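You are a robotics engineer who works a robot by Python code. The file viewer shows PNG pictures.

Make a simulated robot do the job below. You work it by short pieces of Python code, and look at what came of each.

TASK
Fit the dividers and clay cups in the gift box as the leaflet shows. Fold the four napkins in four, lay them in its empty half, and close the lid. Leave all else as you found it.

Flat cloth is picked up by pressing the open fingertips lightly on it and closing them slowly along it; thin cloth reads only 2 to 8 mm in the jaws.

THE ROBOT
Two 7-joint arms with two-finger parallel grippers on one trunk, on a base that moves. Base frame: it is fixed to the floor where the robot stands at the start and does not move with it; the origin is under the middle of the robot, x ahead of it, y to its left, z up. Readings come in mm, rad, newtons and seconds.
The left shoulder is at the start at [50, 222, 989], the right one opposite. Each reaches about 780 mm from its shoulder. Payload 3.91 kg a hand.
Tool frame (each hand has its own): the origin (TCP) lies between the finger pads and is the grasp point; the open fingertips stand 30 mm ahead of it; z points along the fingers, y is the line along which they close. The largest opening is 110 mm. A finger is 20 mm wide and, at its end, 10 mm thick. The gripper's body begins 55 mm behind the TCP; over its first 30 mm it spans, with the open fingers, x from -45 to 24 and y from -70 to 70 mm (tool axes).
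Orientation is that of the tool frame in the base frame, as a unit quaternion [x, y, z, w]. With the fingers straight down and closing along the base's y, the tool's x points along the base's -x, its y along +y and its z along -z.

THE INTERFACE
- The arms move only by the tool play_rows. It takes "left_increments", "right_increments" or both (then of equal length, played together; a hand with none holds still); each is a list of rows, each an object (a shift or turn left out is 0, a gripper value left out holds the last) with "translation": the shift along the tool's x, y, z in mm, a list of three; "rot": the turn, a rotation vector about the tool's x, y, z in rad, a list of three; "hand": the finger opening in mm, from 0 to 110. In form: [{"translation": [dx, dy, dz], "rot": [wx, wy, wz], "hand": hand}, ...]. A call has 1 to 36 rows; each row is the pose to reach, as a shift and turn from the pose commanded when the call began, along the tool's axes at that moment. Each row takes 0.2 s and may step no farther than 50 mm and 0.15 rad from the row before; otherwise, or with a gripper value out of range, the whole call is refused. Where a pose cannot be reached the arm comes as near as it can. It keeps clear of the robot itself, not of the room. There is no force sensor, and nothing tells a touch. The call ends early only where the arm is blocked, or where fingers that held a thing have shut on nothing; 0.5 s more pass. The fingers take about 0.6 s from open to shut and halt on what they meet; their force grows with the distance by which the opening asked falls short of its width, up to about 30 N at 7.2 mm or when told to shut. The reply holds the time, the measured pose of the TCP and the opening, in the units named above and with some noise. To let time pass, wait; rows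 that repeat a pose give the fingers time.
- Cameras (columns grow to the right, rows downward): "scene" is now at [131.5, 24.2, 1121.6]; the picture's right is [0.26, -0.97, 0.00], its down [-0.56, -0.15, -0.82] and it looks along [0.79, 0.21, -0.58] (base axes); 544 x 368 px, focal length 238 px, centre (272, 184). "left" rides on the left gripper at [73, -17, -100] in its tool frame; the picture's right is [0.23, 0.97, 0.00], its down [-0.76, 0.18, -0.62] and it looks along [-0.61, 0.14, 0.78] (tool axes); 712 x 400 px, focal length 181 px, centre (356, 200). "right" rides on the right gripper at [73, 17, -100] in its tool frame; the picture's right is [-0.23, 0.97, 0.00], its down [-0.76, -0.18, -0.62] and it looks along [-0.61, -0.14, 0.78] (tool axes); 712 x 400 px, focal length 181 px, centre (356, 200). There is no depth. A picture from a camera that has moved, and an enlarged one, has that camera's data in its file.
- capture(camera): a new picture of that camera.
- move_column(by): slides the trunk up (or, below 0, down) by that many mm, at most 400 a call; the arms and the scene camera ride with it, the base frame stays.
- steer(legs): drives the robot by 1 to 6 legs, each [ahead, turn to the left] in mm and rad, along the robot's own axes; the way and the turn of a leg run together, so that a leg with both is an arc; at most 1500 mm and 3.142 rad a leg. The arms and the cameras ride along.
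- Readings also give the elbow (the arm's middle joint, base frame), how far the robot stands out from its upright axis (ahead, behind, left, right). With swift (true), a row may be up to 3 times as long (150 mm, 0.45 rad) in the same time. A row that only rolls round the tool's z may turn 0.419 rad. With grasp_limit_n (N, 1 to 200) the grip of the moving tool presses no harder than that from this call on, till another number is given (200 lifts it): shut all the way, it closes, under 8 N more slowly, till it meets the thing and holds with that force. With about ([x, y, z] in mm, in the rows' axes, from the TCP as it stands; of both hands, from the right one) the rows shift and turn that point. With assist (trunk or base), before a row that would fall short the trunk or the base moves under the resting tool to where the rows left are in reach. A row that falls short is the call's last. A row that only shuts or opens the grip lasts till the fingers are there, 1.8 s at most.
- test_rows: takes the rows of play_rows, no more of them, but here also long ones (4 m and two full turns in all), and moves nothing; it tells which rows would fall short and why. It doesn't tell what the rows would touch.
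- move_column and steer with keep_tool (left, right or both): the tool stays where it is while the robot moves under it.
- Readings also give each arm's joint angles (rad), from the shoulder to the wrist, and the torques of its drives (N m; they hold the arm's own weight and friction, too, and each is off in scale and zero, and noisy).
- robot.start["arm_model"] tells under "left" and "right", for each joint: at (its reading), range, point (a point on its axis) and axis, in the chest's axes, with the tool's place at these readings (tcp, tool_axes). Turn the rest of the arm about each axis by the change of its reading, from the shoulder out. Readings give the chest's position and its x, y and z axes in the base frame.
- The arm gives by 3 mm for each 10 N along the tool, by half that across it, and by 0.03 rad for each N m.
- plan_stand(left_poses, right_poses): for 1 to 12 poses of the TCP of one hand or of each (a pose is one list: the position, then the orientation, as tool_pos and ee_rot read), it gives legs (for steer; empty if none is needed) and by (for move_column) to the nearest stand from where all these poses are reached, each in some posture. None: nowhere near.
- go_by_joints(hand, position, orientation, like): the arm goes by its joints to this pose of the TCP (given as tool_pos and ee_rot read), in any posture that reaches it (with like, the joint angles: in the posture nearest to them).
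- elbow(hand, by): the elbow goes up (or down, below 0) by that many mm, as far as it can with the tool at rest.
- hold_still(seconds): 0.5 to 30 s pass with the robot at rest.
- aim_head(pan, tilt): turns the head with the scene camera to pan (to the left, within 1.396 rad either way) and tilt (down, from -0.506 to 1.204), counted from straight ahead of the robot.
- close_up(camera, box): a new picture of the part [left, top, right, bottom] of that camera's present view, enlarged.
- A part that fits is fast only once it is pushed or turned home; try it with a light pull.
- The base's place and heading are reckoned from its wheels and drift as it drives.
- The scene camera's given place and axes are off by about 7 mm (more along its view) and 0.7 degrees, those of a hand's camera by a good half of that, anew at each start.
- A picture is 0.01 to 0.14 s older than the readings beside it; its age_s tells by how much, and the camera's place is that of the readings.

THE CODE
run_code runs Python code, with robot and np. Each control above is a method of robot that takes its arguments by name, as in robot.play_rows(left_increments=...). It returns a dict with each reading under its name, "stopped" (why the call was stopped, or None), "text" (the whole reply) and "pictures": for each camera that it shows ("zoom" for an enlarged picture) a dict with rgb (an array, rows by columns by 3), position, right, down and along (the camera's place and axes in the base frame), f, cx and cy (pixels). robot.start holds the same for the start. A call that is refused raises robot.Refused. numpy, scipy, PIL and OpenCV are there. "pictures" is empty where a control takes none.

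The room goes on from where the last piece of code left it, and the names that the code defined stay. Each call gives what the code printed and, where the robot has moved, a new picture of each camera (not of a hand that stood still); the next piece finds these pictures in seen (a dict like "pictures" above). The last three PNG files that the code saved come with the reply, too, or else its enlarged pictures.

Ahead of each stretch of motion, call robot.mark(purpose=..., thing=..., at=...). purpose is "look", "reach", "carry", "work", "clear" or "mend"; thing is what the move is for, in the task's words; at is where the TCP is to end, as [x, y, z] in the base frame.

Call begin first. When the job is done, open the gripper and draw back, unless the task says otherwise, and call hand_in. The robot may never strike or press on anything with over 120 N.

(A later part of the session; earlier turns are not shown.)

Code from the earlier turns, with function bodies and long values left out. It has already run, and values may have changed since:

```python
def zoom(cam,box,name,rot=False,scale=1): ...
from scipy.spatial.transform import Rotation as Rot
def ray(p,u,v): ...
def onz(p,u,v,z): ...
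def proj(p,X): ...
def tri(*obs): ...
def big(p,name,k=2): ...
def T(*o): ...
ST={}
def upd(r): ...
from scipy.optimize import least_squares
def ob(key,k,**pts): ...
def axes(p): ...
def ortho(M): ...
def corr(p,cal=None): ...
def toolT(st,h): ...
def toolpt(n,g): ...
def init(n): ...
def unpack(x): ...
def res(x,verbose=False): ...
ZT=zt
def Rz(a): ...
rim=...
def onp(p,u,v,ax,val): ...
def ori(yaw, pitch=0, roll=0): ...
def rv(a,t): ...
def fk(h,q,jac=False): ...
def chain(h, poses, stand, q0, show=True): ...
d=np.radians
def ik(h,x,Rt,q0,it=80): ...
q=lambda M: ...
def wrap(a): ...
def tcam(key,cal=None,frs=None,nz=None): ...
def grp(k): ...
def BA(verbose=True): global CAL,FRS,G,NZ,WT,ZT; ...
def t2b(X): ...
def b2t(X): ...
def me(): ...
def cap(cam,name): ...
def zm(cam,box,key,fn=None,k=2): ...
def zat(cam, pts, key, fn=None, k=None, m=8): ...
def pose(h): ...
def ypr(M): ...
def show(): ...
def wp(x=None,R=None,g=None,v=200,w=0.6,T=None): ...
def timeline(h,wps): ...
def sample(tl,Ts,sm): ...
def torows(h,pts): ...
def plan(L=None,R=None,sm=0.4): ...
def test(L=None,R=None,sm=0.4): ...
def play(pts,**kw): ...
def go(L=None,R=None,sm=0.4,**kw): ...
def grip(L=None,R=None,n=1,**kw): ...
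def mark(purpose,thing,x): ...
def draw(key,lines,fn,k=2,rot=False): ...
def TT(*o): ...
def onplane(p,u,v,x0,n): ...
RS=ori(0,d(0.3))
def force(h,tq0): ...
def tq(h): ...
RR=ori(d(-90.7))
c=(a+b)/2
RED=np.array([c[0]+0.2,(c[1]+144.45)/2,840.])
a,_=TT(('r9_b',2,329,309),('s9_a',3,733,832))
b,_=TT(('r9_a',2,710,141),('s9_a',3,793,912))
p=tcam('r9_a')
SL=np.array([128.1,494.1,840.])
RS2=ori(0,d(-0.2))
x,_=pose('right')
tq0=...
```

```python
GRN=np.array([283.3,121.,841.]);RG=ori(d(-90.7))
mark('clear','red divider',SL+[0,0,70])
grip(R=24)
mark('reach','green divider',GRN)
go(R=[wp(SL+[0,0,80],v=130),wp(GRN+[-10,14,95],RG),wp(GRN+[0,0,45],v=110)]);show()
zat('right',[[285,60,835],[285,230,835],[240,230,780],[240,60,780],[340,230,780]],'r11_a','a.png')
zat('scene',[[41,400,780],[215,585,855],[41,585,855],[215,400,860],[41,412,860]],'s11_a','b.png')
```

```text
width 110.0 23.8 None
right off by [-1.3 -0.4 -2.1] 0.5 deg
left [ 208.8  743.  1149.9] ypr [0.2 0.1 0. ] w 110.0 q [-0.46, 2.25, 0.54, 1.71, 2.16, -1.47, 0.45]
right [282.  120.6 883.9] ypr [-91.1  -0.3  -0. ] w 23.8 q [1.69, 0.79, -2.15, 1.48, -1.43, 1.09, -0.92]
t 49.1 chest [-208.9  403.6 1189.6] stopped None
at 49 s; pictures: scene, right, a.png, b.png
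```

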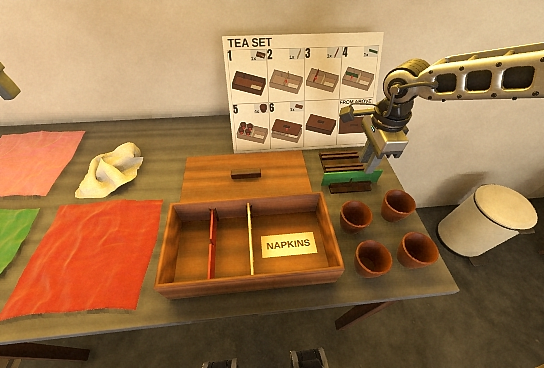

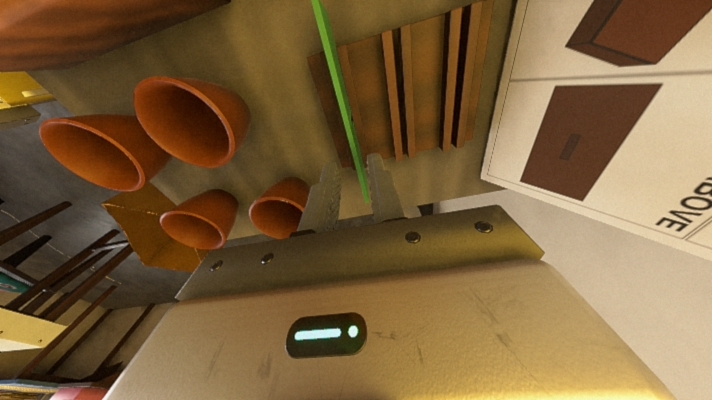

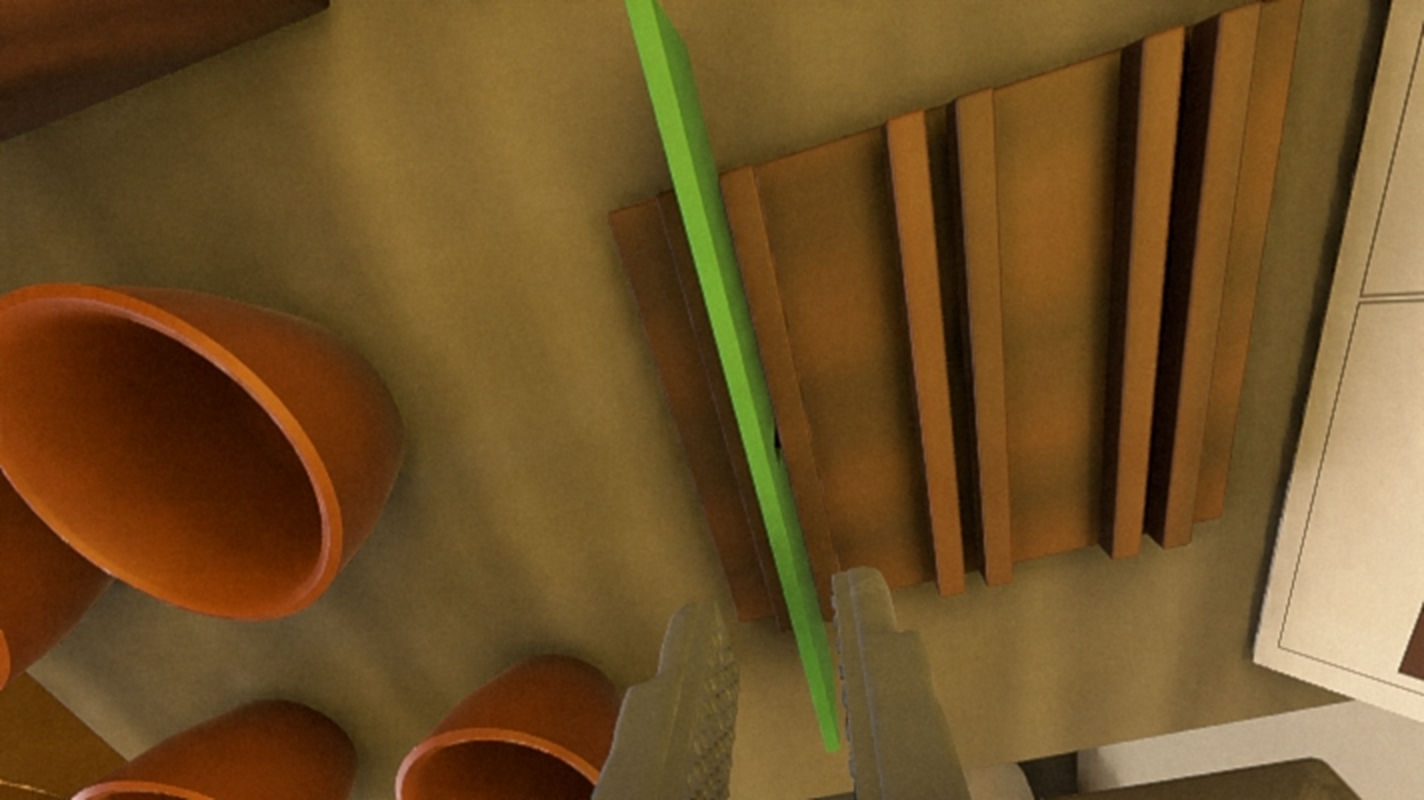

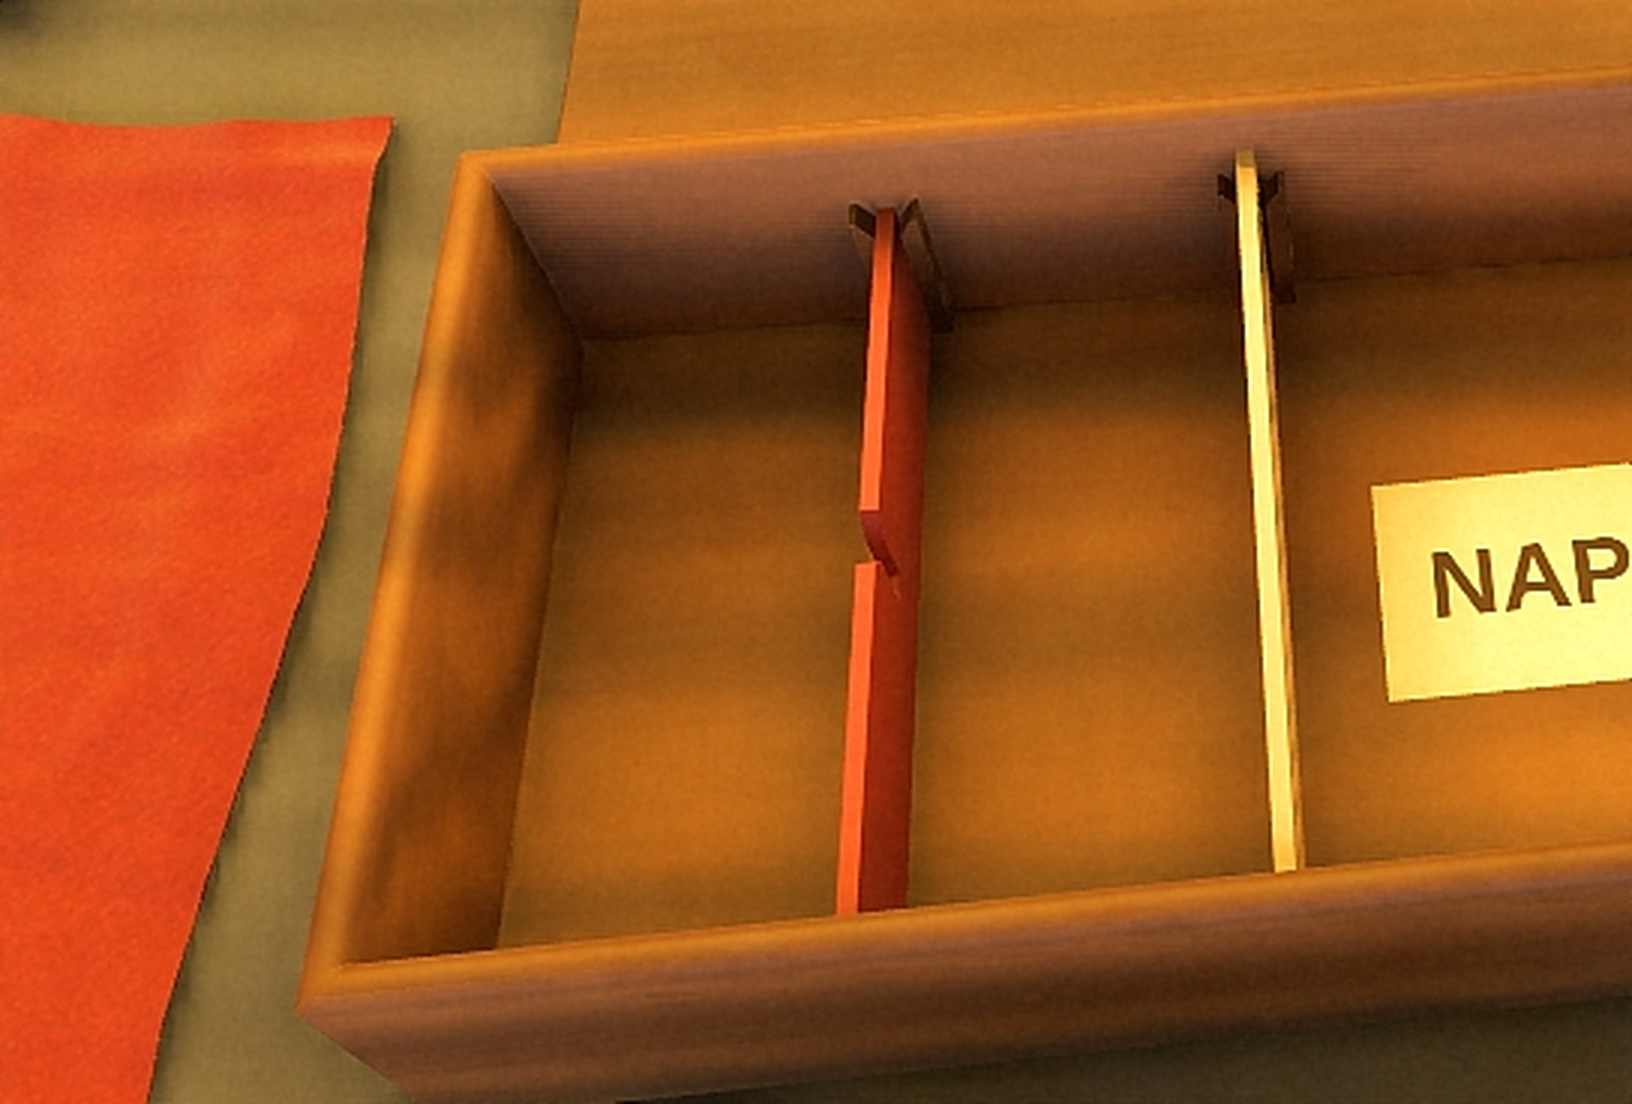

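```python
p=tcam('s11_a');n1=onz(p,870/3,511/3,834.3);n2=onz(p,865/3,563/3,834.3);print('notch',n1,n2,(n1+n2)/2,'tan',onz(p,1263/3,500/3,846))
p=tcam('r11_a');a=onz(p,638/2,2/2,834.8);b=onz(p,831/2,751/2,834.8);print(a,b,np.degrees(np.arctan2(a[0]-b[0],a[1]-b[1])))
GRN=np.array([283.2,121.,841.])
mark('reach','green divider',GRN)
go(R=[wp(GRN,RG,v=80)])
grip(R=0,grasp_limit_n=25);show();xg=pose('right')[0]
NOT=(n1+n2)/2;SL=np.array([NOT[0],NOT[1]-(145.0-xg[1]),839.]);RS3=ori(d(-90))
mark('carry','green divider',SL)
if 1<ST['right_gripper_width']<6:
    go(R=[wp(GRN+[0,0,45],v=80),wp(GRN+[-8,10,110],v=160),wp(SL+[8,-14,112],RS3),wp(SL+[0,0,82],v=90)]);show()
    zat('right',[[80,410,855],[180,410,855],[80,575,855],[180,575,855],[128,570,915],[128,420,920],[128,494,780]],'r12_a','a.png')
    zat('scene',[[41,400,780],[215,580,855],[41,580,855],[128,412,920],[128,575,920]],'s12_a','b.png')
```

```text
notch [134.1 492.8 834.3] [122.9 493.2 834.3] [128.5 493.  834.3] tan [123.3 413.1 846. ]
[283.2 220.2 834.8] [281.2  68.9 834.8] 0.7311932090415401
width 110.0 2.7 None
left [ 208.8  742.9 1149.9] ypr [0.2 0.1 0. ] w 110.0 q [-0.46, 2.25, 0.54, 1.71, 2.16, -1.47, 0.45]
right [283.2 121.1 841.1] ypr [-90.4   0.2   0. ] w 2.7 q [1.61, 0.73, -2.18, 1.41, -1.43, 1.0, -0.94]
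t 51.6 chest [-208.9  403.6 1188.8] stopped None
left [ 208.8  743.  1149.9] ypr [0.2 0.1 0. ] w 110.0 q [-0.46, 2.25, 0.54, 1.71, 2.16, -1.48, 0.45]
right [128.9 469.1 921.5] ypr [-90.   -0.2  -0.4] w 2.7 q [1.75, -0.02, -2.0, 1.71, -1.44, 1.12, 0.09]
t 55.6 chest [-208.9  403.6 1188.7] stopped None
at 56 s; pictures: scene, right, a.png, b.png
```

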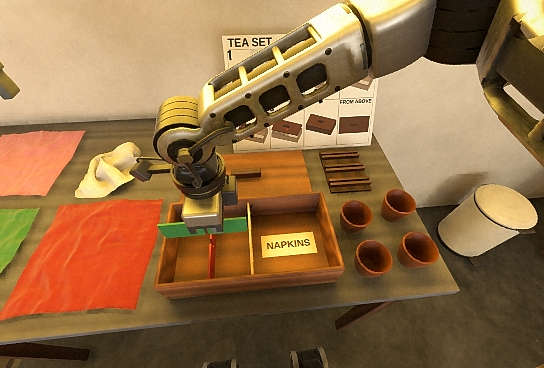

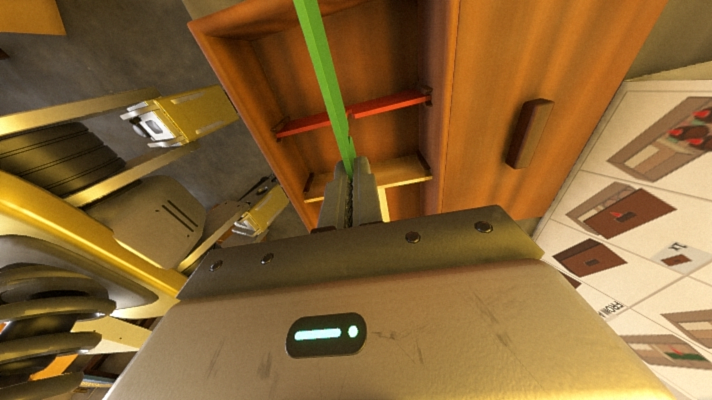

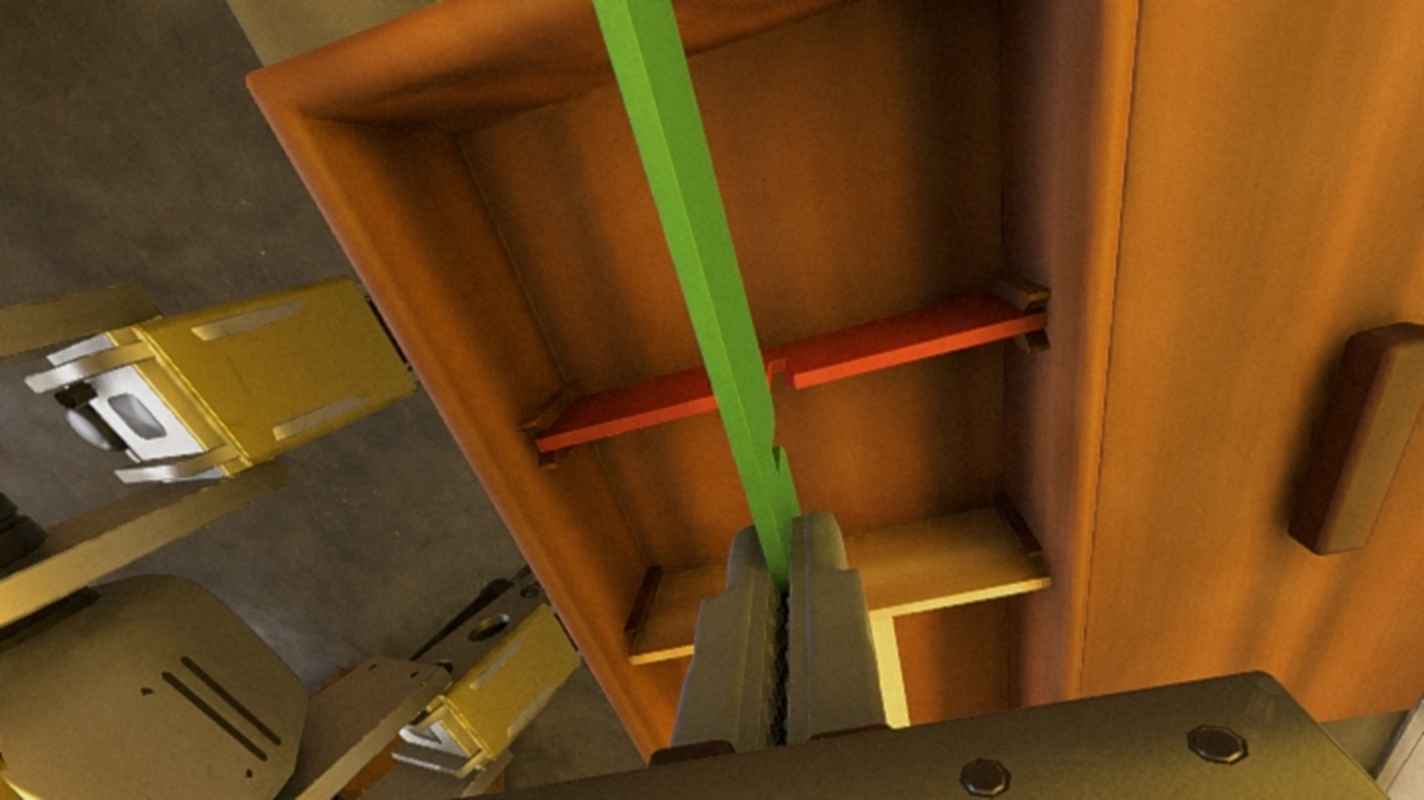

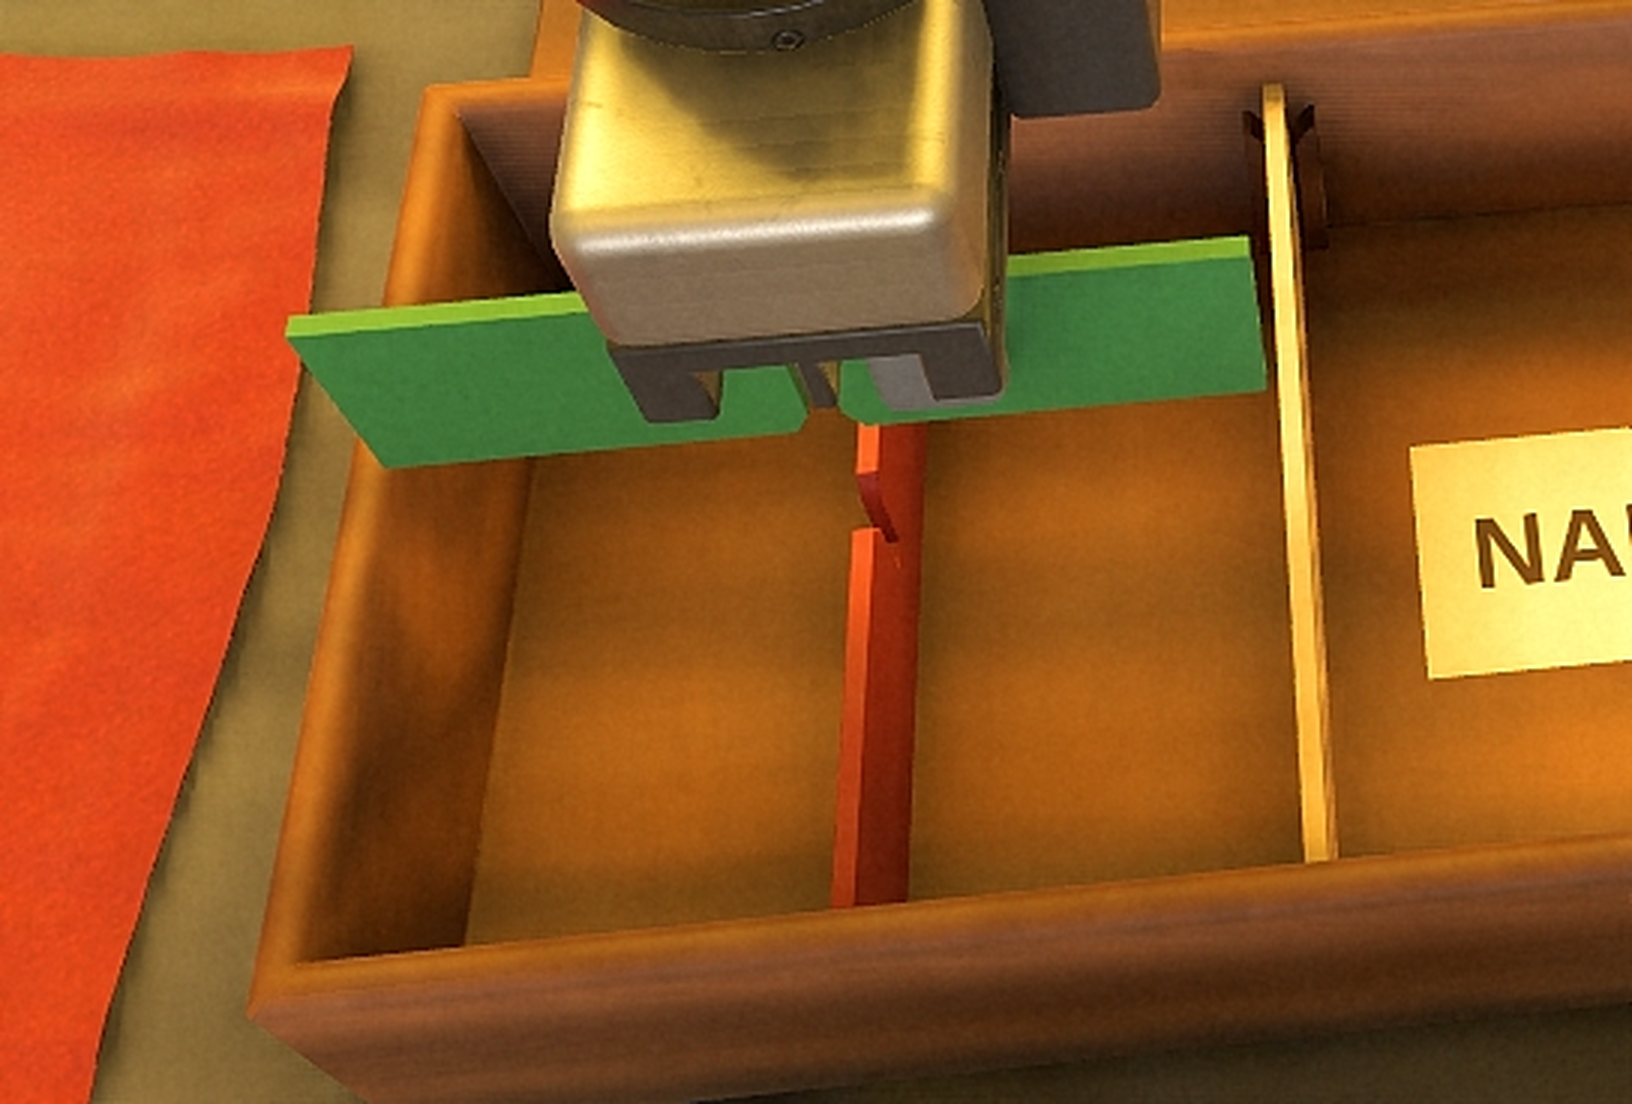

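```python
p=tcam('s12_a')
for uv in[(287,336),(1250,255),(385,468),(1267,389),(802,431),(866,425)]: print(onp(p,uv[0]/3,uv[1]/3,0,127.1))
print('notch',onz(p,868/3,472/3,834.3),onz(p,863/3,529/3,834.3),'tan',onz(p,1290/3,470/3,846),'wall',onz(p,525/3,500/3,785.5))
p=tcam('r12_a');print('red ends',onz(p,538/2,445/2,834.3),onz(p,1045/2,321/2,834.3),'notch far',onz(p,794/2,382/2,834.3),'tan',onz(p,634/2,661/2,846),onz(p,1048/2,581/2,846))
print('green slot',onp(p,774/2,425/2,0,130.7),onp(p,782/2,447/2,0,130.7),'green top line',onz(p,611/2,2/2,915.3),onz(p,779/2,570/2,915.3))
```

```text
[127.1 568.3 915.3]
[127.1 415.6 915.5]
[127.1 569.  867.1]
[127.1 416.  867.9]
[127.1 497.6 867.4]
[127.1 486.5 867.5]
notch [134.3 492.8 834.3] [123.  493.1 834.3] tan [121.6 413.5 846. ] wall [158.8 573.  785.5]
red ends [ 50.  495.1 834.3] [204.8 494.9 834.3] notch far [133.1 495.1 834.3] tan [ 51.3 414.5 846. ] [204.1 416.2 846. ]
green slot [130.7 500.7 889.9] [130.7 494.1 885.2] green top line [126.9 561.5 915.3] [127.4 479.6 915.3]
at 56 s; pictures: none, as the robot has not moved
```

```python
SL=np.array([128.9,470.3,839.])
mark('carry','green divider',SL)
tq0=tq('right')
go(R=[wp(SL+[0,0,76],RS3,v=30),wp(SL+[0,0,52],v=40),wp(SL+[0,0,32],v=25)]);show();print(force('right',tq0))
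x,_=pose('right')
if abs(x[2]-871)<1.8:
    go(R=[wp(SL+[0,0,3],RS3,v=25)]);show();print(force('right',tq0))
zat('right',[[80,410,855],[180,410,855],[80,575,855],[180,575,855],[128,570,835],[128,420,835],[128,494,780]],'r13_a','a.png')
zat('scene',[[41,400,780],[215,580,855],[41,580,855],[128,412,860],[128,575,860]],'s13_a','b.png')
```

```text
left [ 208.9  743.  1149.8] ypr [0.2 0.1 0. ] w 110.0 q [-0.46, 2.25, 0.54, 1.71, 2.16, -1.48, 0.45]
right [129.6 470.2 871.4] ypr [-90.    0.4   0.1] w 2.7 q [1.66, -0.07, -2.09, 1.65, -1.51, 1.05, 0.11]
t 57.9 chest [-208.9  403.6 1188.6] stopped None
[-0.9 -0.3  0.6]
left [ 208.8  743.  1149.8] ypr [0.2 0.1 0. ] w 110.0 q [-0.46, 2.25, 0.54, 1.71, 2.16, -1.48, 0.45]
right [128.7 470.  841.6] ypr [-90.   -0.2   0.2] w 2.7 q [1.6, -0.09, -2.13, 1.61, -1.56, 1.0, 0.12]
t 59.7 chest [-208.9  403.6 1188.6] stopped None
[-2.4 -0.7  1.6]
at 60 s; pictures: scene, right, a.png, b.png
```

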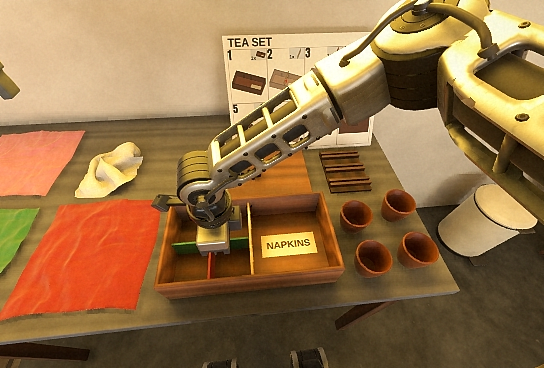

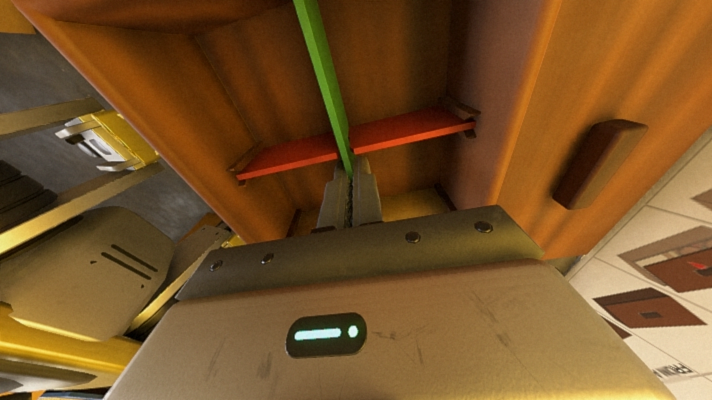

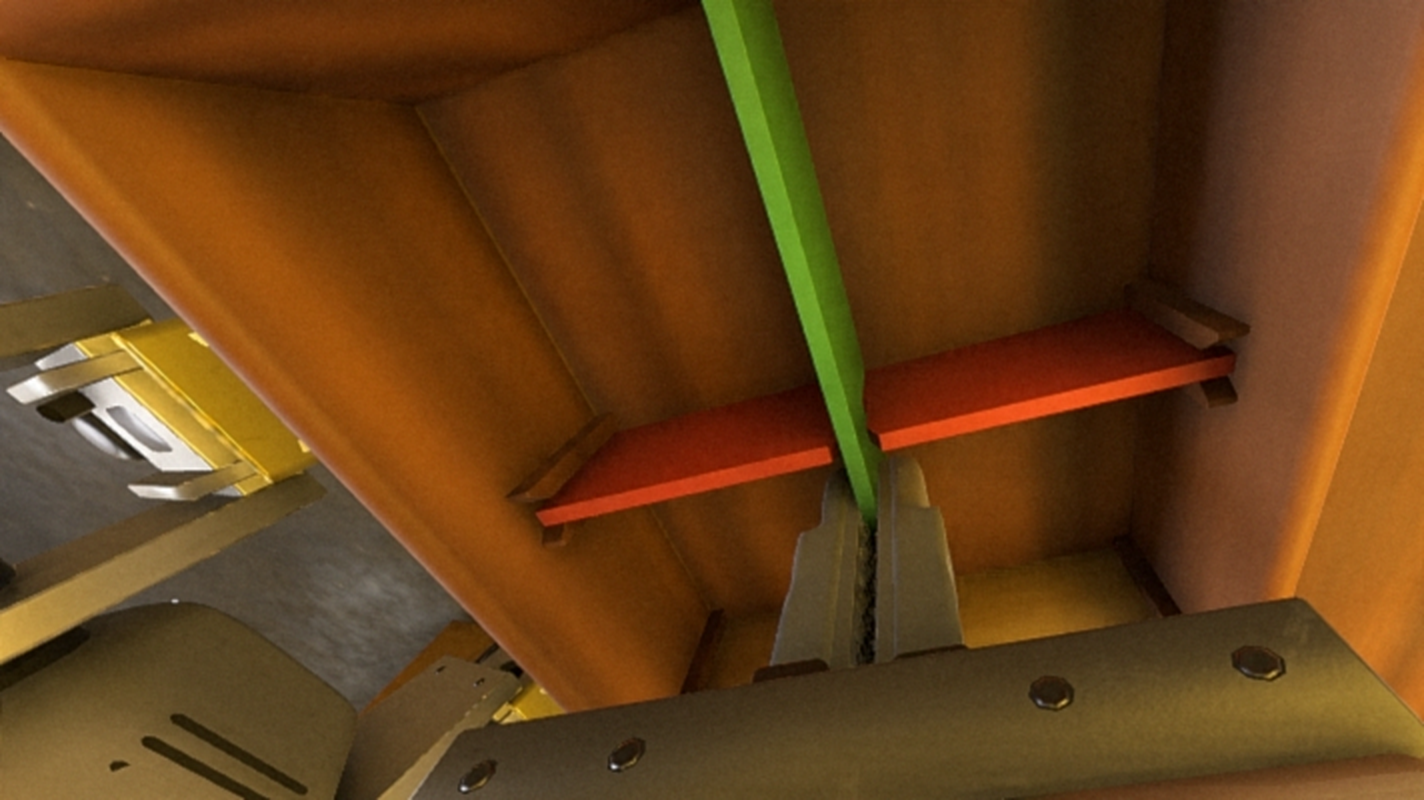

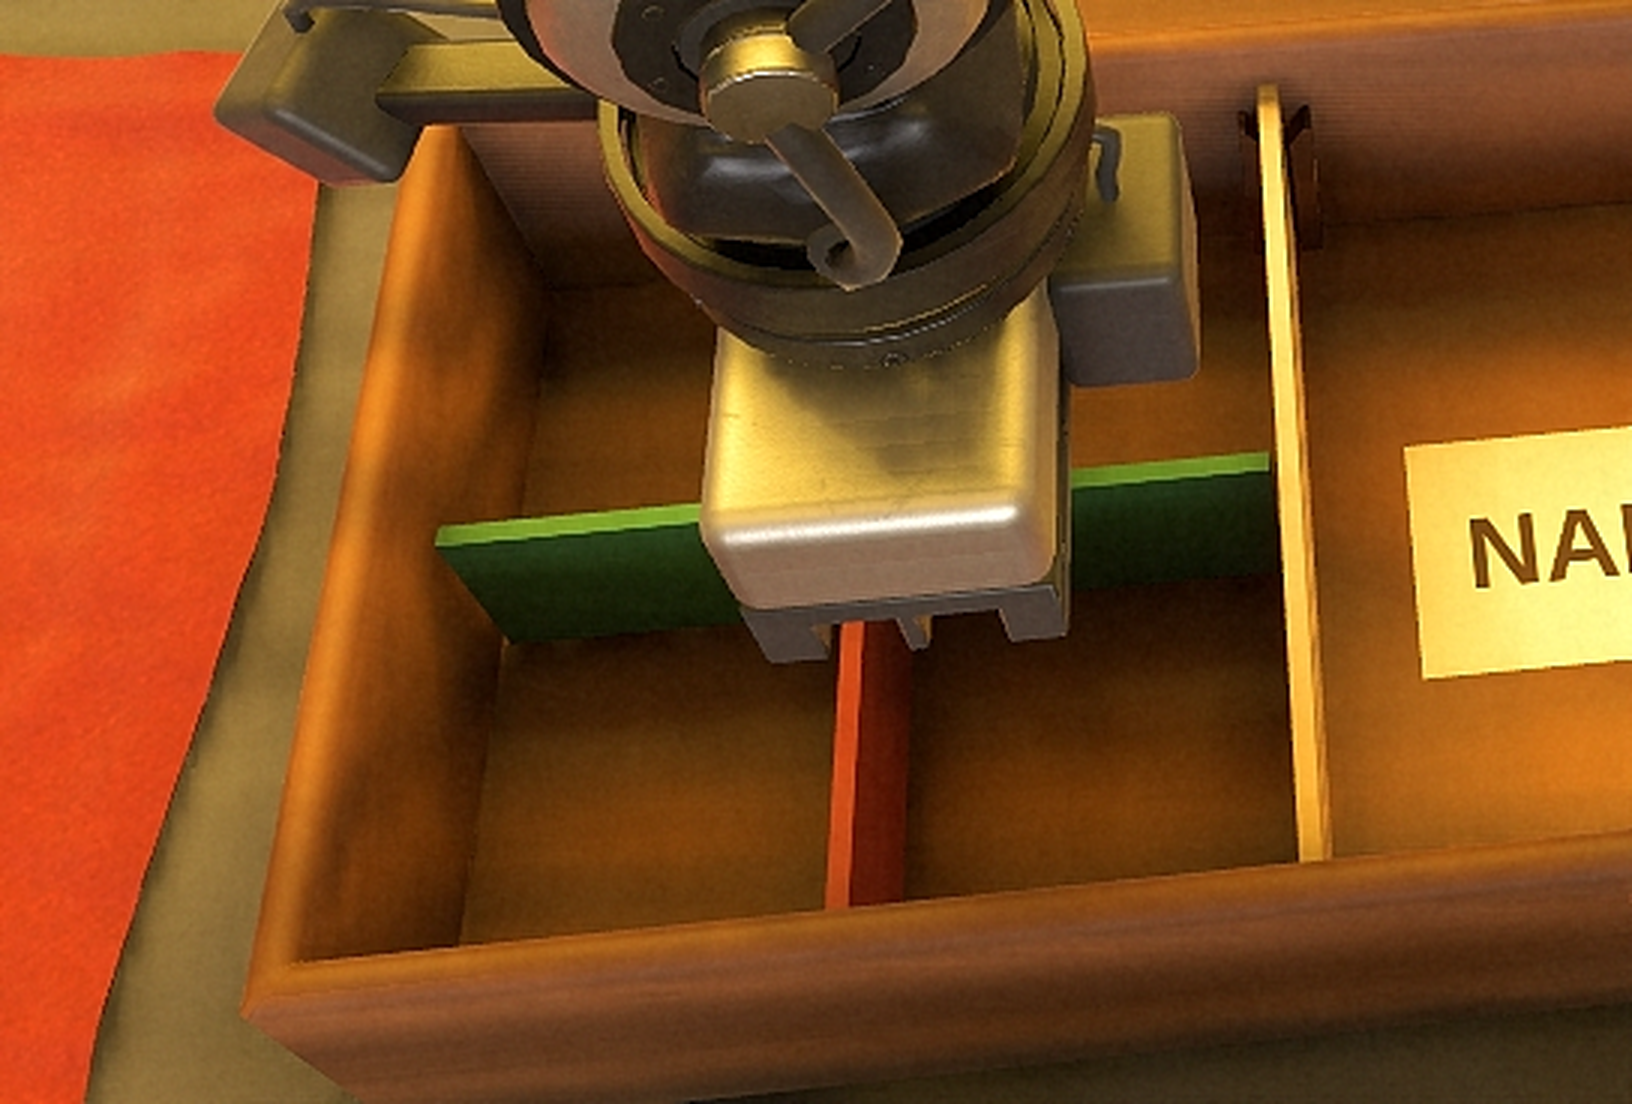

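```python
tq0=tq('right');mark('work','green divider',SL)
go(R=[wp([128.8,470.2,837.],RS3,v=15)]);show();print(force('right',tq0))
rim['FL']+= [('s3_cups',3,[(562,525),(770,565),(645,456),(690,631)]),('r3_cups',2,[(555,390),(700,432),(610,332),(645,485)])]
rim['FR']+= [('s3_cups',3,[(847,440),(1052,492),(915,384),(985,547)]),('r3_cups',2,[(390,480),(530,532),(437,437),(487,571)])]
rim['NL']+= [('s3_cups',3,[(663,790),(897,850),(750,714),(815,938)]),('r3_cups',2,[(407,110),(584,195),(462,45),(527,262)])]
rim['NR']+= [('s3_cups',3,[(963,720),(1200,800),(1035,659),(1125,872)]),('r3_cups',2,[(220,205),(399,290),(265,152),(350,343)])]
CUP={}
for n,oo in rim.items():
    C={k:tcam(k) for k,_,_ in oo}
    def f(x): return [np.linalg.norm(onz(C[k],u/kk,v/kk,x[2])[:2]-x[:2])-x[3] for k,kk,pp in oo for u,v in pp]
    c0=np.mean([onz(C[oo[1][0]],u/2,v/2,839) for u,v in oo[1][2]],0)
    so=least_squares(f,[c0[0],c0[1],839,34]);print(n,so.x,np.abs(so.fun).max());CUP[n]=so.x
sil=[('s1_cups',3,'NR',[(826,870),(833,945),(868,1008),(945,1043),(1040,995),(1085,935)]),('s1_cups',3,'NL',[(441,790),(456,870),(485,922),(550,948),(630,897),(675,830)]),('s3_cups',3,'NR',[(927,815),(950,868),(1020,898),(1100,884)])]
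C={k:tcam(k) for k,_,_,_ in sil}
def f(x):
    r=[];hs=np.linspace(0,839-ZT,60)
    for k,kk,n,pp in sil:
        for u,v in pp: r.append(min(np.linalg.norm(onz(C[k],u/kk,v/kk,839-h)[:2]-CUP[n][:2])-(33.8-x[0]*h-x[1]*h*h) for h in hs))
    return r
so=least_squares(f,[0.05,0.003]);print(so.x.tolist(),np.abs(so.fun).max(),[round(33.8-so.x[0]*h-so.x[1]*h*h,1) for h in(0,5,10,15,20,30,45,59)])
a_,b_=so.x
def circ(c,z,r): t=np.linspace(0,2*np.pi,60);return np.stack([c[0]+r*np.cos(t),c[1]+r*np.sin(t),z+0*t],1)
draw('s1_cups',[circ(CUP[n],839-h,33.8-a_*h-b_*h*h) for n in CUP for h in(0,15,30,45,59)]+[circ(CUP[n],839,30.5) for n in CUP],'a.png',3)
```

```text
right off by [ 0.4 -0.   2.2] 0.1 deg
left [ 208.5  742.9 1150. ] ypr [0.2 0.1 0. ] w 110.0 q [-0.46, 2.25, 0.54, 1.71, 2.16, -1.48, 0.45]
right [129.2 470.2 839.2] ypr [-90.    0.1   0.1] w 2.7 q [1.59, -0.09, -2.14, 1.6, -1.56, 1.0, 0.11]
t 60.6 chest [-209.3  403.7 1188.8] stopped None
[ 1.   1.3 -6.7]
FL [161.8 179.6 839.1  33.9] 0.7292504533890352
FR [182.9  70.3 839.2  33.9] 1.0878555940952381
NL [ 64.1 176.7 839.1  34. ] 0.5013575910061974
NR [ 73.4  77.9 839.3  34. ] 0.41476364333577465
[0.07370477190196399, 0.0023073016877248323] 1.3283109872296848 [np.float64(33.8), np.float64(33.4), np.float64(32.8), np.float64(32.2), np.float64(31.4), np.float64(29.5), np.float64(25.8), np.float64(21.4)]
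at 61 s; pictures: scene, a.png
```

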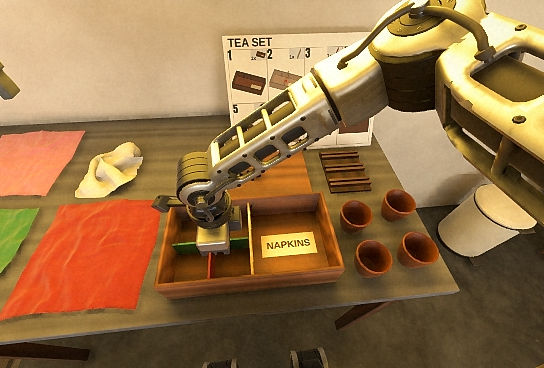

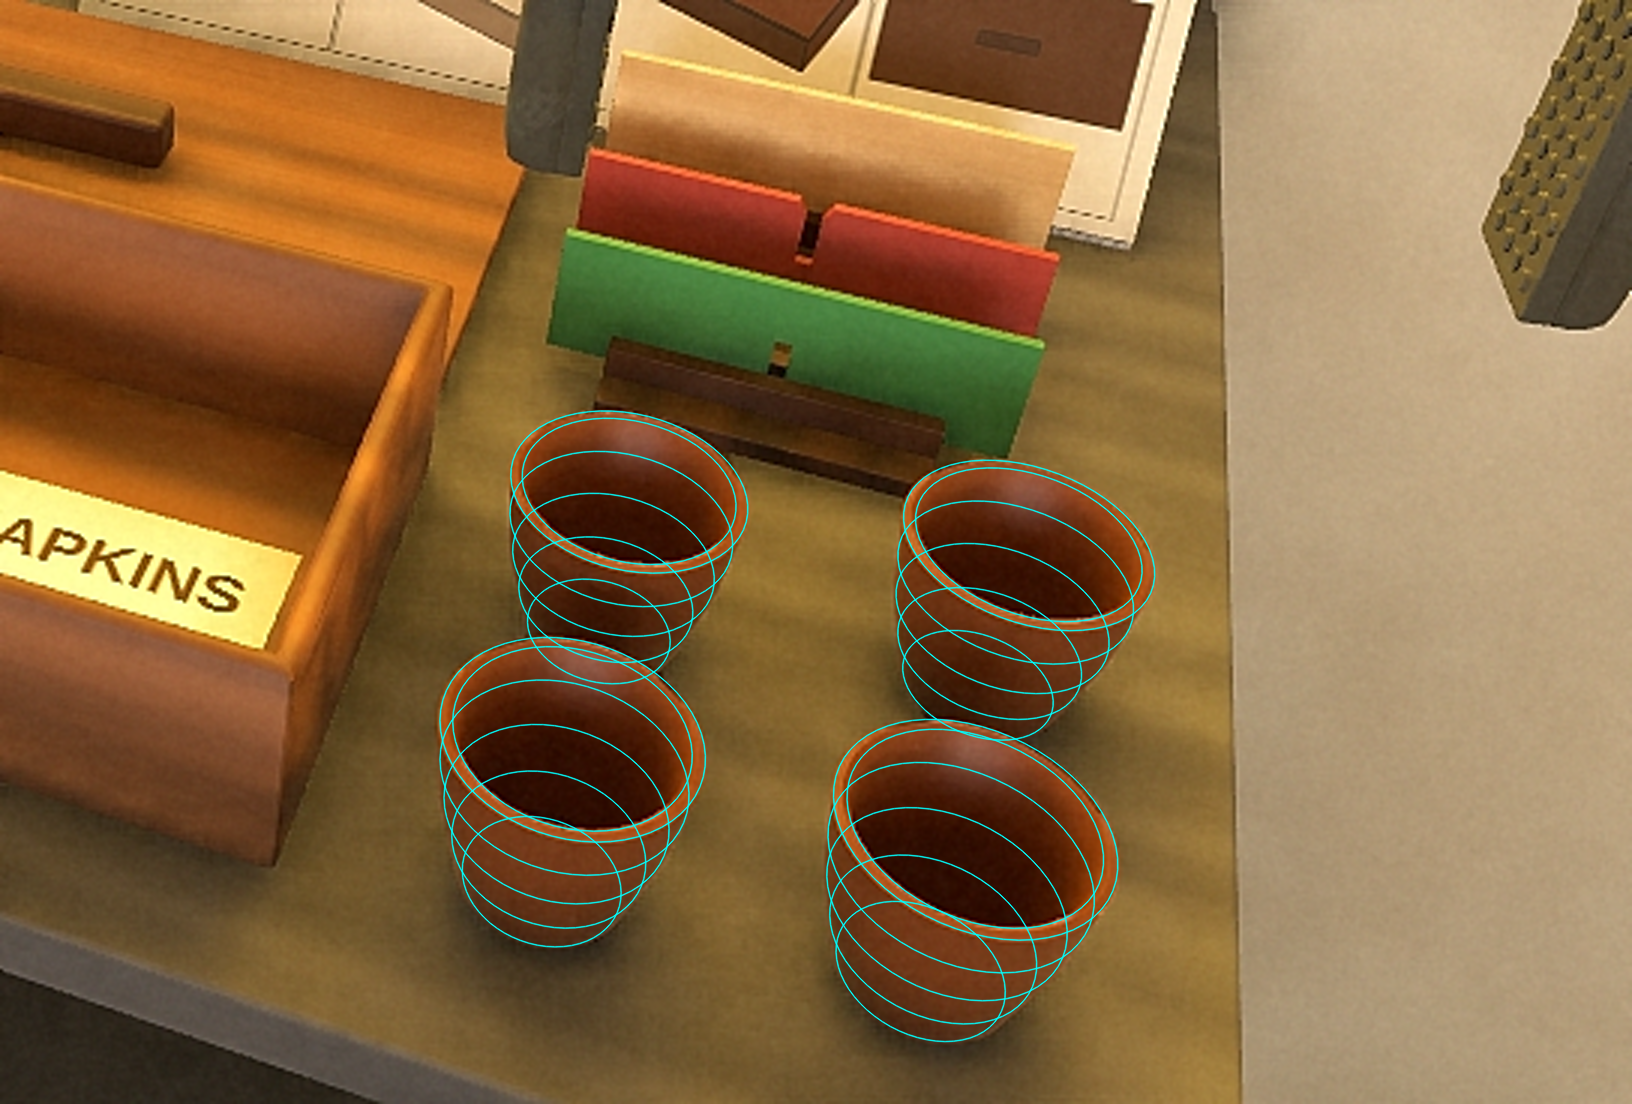

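```python
CELL={'FL':[169.6,534.2],'FR':[169.6,454.2],'NL':[87.9,534.2],'NR':[87.9,454.2]}
EE={'FL':[-1,-1],'FR':[-1,1],'NL':[1,-1],'NR':[1,1]};YAW={'FL':-45,'NR':-45,'FR':-135,'NL':-135}
def cuppose(n,c,dz=0):
    e=np.array(EE[n]+[0])/np.sqrt(2);M=ori(d(YAW[n]));M=Rot.from_rotvec(np.cross([0,0,1],e)*d(6)).as_matrix()@M
    tip=np.array([c[0],c[1],839.1-14+dz])+30.0*e
    return tip-30*M[:,2],M,e
x,M,e=cuppose('NL',CUP['NL']);print(x,M[:,2]*100,M[:,1]*100)
mark('clear','green divider',SL+[0,0,70])
grip(R=22)
mark('reach','clay cup',x)
go(R=[wp(SL+[0,0,78],v=130),wp(x+[4,14,72],M),wp(x+[0,0,35],v=100)]);show()
zat('right',np.vstack([circ(CUP['NL'],839,45),circ(CUP['NL'],780,30)]),'r14_a','a.png')
zat('scene',[[41,400,780],[215,585,855],[41,585,855],[215,400,860],[41,412,860]],'s14_a','b.png')
draw('r14_a',[circ(CUP['NL'],839.1,33.9),circ(CUP['NL'],839.1,30.5)],'a.png')
```

```text
[ 87.6 153.3 854.9] [ -7.4   7.4 -99.5] [ 70.3 -70.3 -10.5]
width 110.0 21.8 None
left [ 208.8  742.9 1149.9] ypr [0.2 0.1 0. ] w 110.0 q [-0.46, 2.25, 0.54, 1.71, 2.16, -1.48, 0.45]
right [ 86.8 152.8 890.1] ypr [-135.1   -0.1   -6.2] w 21.8 q [1.71, 1.2, -2.17, 2.26, -1.74, 1.14, 0.28]
t 64.6 chest [-208.9  403.6 1188.4] stopped None
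at 65 s; pictures: scene, right, b.png, a.png
```

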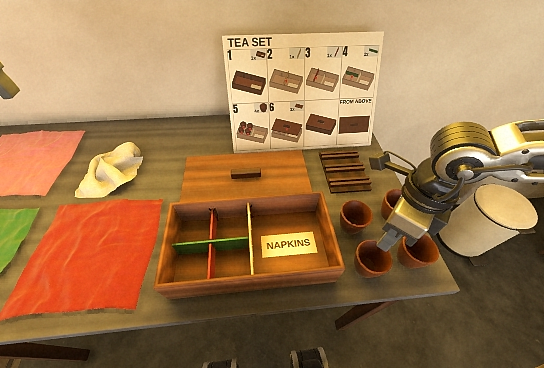

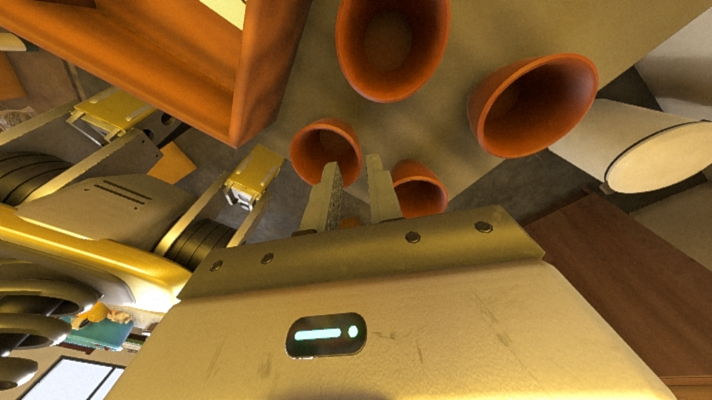

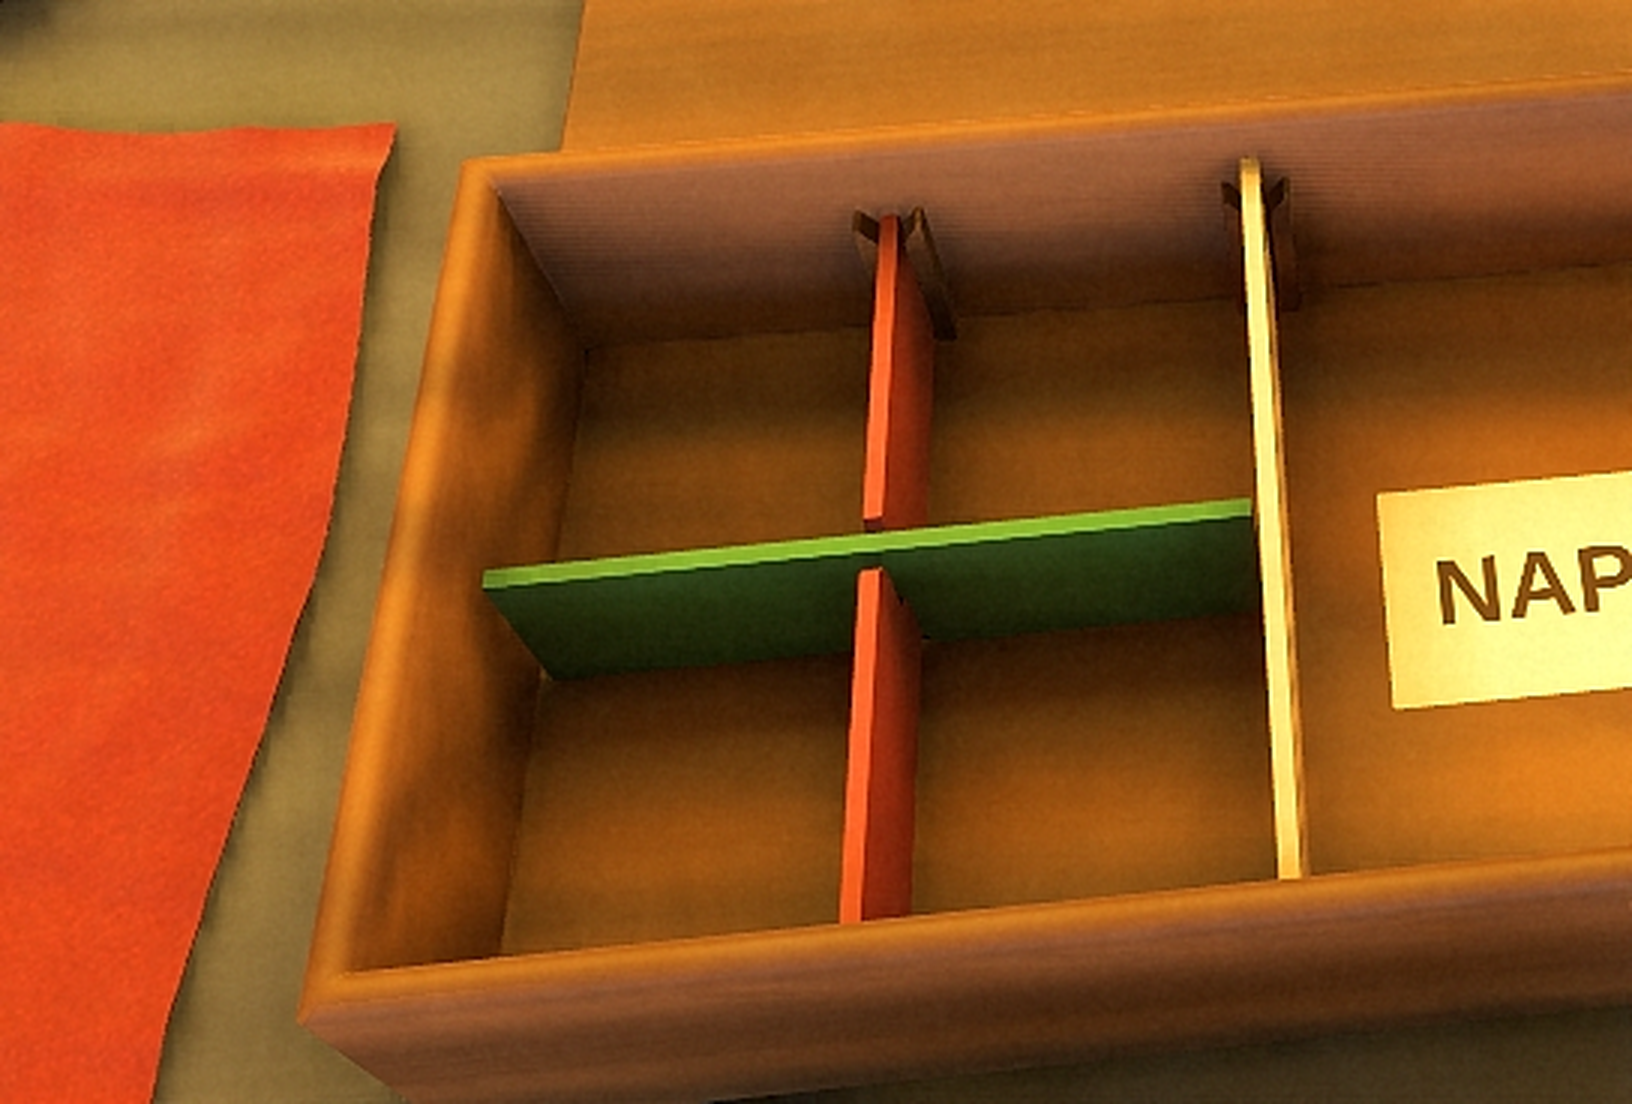

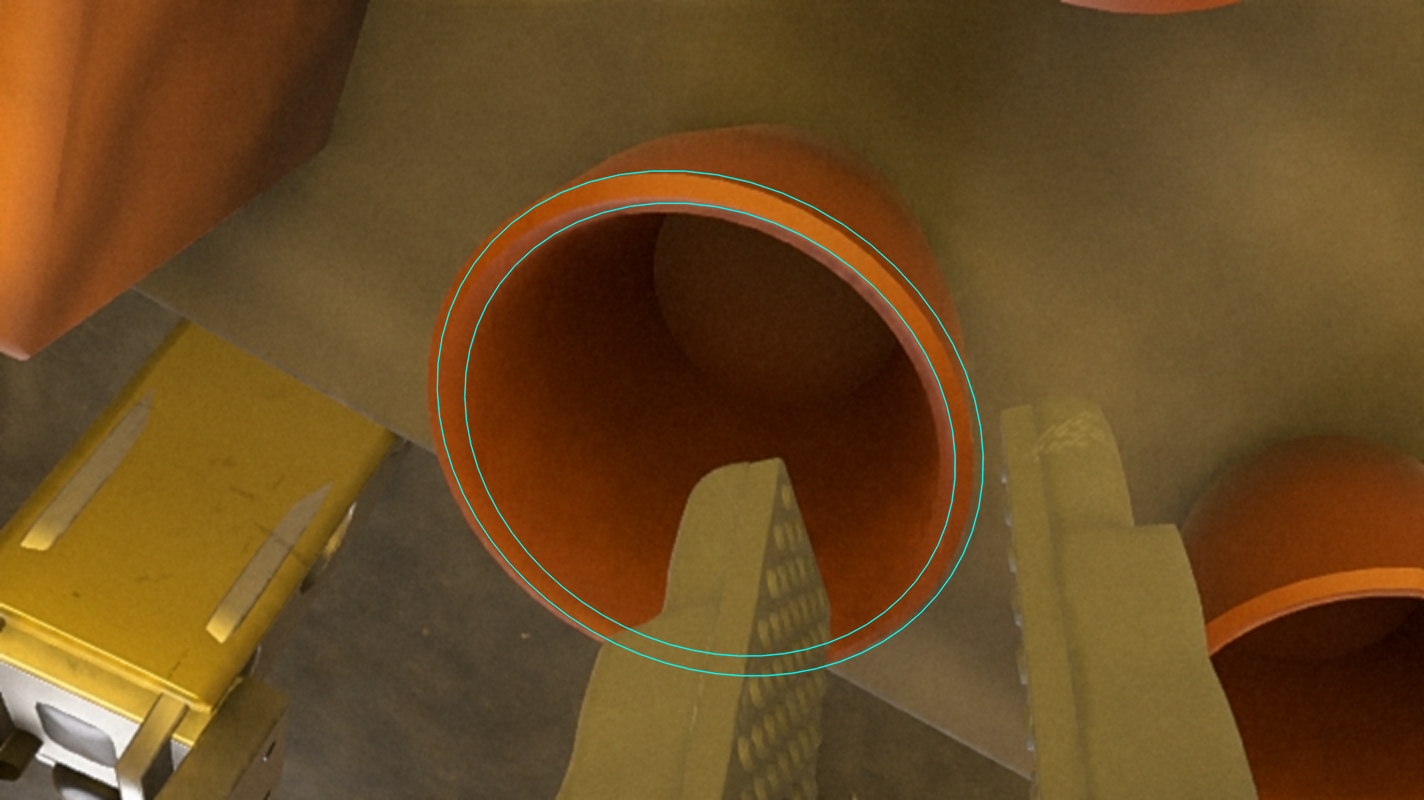

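```python
n='NL'
x,M,e=cuppose(n,CUP[n]);x=x-0.6*e
mark('reach','clay cup',x)
go(R=[wp(x,M,v=70)])
grip(R=1,grasp_limit_n=16);show();xg,Mg=pose('right')
xc,Mc,e=cuppose(n,np.array(CELL[n])-1.5*e[:2],dz=5)
mark('carry','clay cup',xc)
if 1.5<ST['right_gripper_width']<9:
    go(R=[wp(x+[0,0,40],v=80),wp(x+[0,15,100],v=150),wp(xc+[0,-15,95],Mc),wp(xc+[0,0,62],v=80)]);show()
    zat('right',np.vstack([circ(CELL[n],907,45),circ(CELL[n],800,55)]),'r15_a','a.png')
    zat('scene',[[41,400,780],[215,585,855],[41,585,920],[215,400,860],[41,412,860]],'s15_a','b.png')
    xn,Mn=pose('right');cc=xn+Mn@Mg.T@(np.array([*CUP[n][:2],839.1])-0.6*e-xg);print(cc)
    draw('r15_a',[circ(cc,cc[2],33.9),circ(cc,cc[2],30.5)],'a.png')
    draw('s15_a',[circ(cc,cc[2],33.9),circ(cc,cc[2]-59,21.4)],'b.png',3)
```

```text
width 110.0 5.5 None
left [ 208.6  743.1 1149.8] ypr [0.2 0.1 0. ] w 110.0 q [-0.46, 2.24, 0.55, 1.71, 2.16, -1.48, 0.45]
right [ 86.7 155.4 855.8] ypr [-135.1    0.3   -6.3] w 5.5 q [1.56, 1.16, -2.13, 2.2, -1.82, 1.09, 0.3]
t 67.1 chest [-209.1  403.8 1189. ] stopped None
right off by [-0.7 -0.9 -1.6] 0.4 deg
left [ 208.9  743.  1149.8] ypr [0.2 0.1 0. ] w 110.0 q [-0.46, 2.25, 0.56, 1.7, 2.16, -1.48, 0.45]
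right [109.6 510.9 920.3] ypr [-135.2   -0.1   -5.7] w 5.1 q [1.59, -0.06, -1.84, 1.64, -1.51, 1.22, 0.9]
t 70.9 chest [-208.8  403.6 1186.2] stopped None
[ 86.8 532.6 903.3]
at 71 s; pictures: scene, right, a.png, b.png
```

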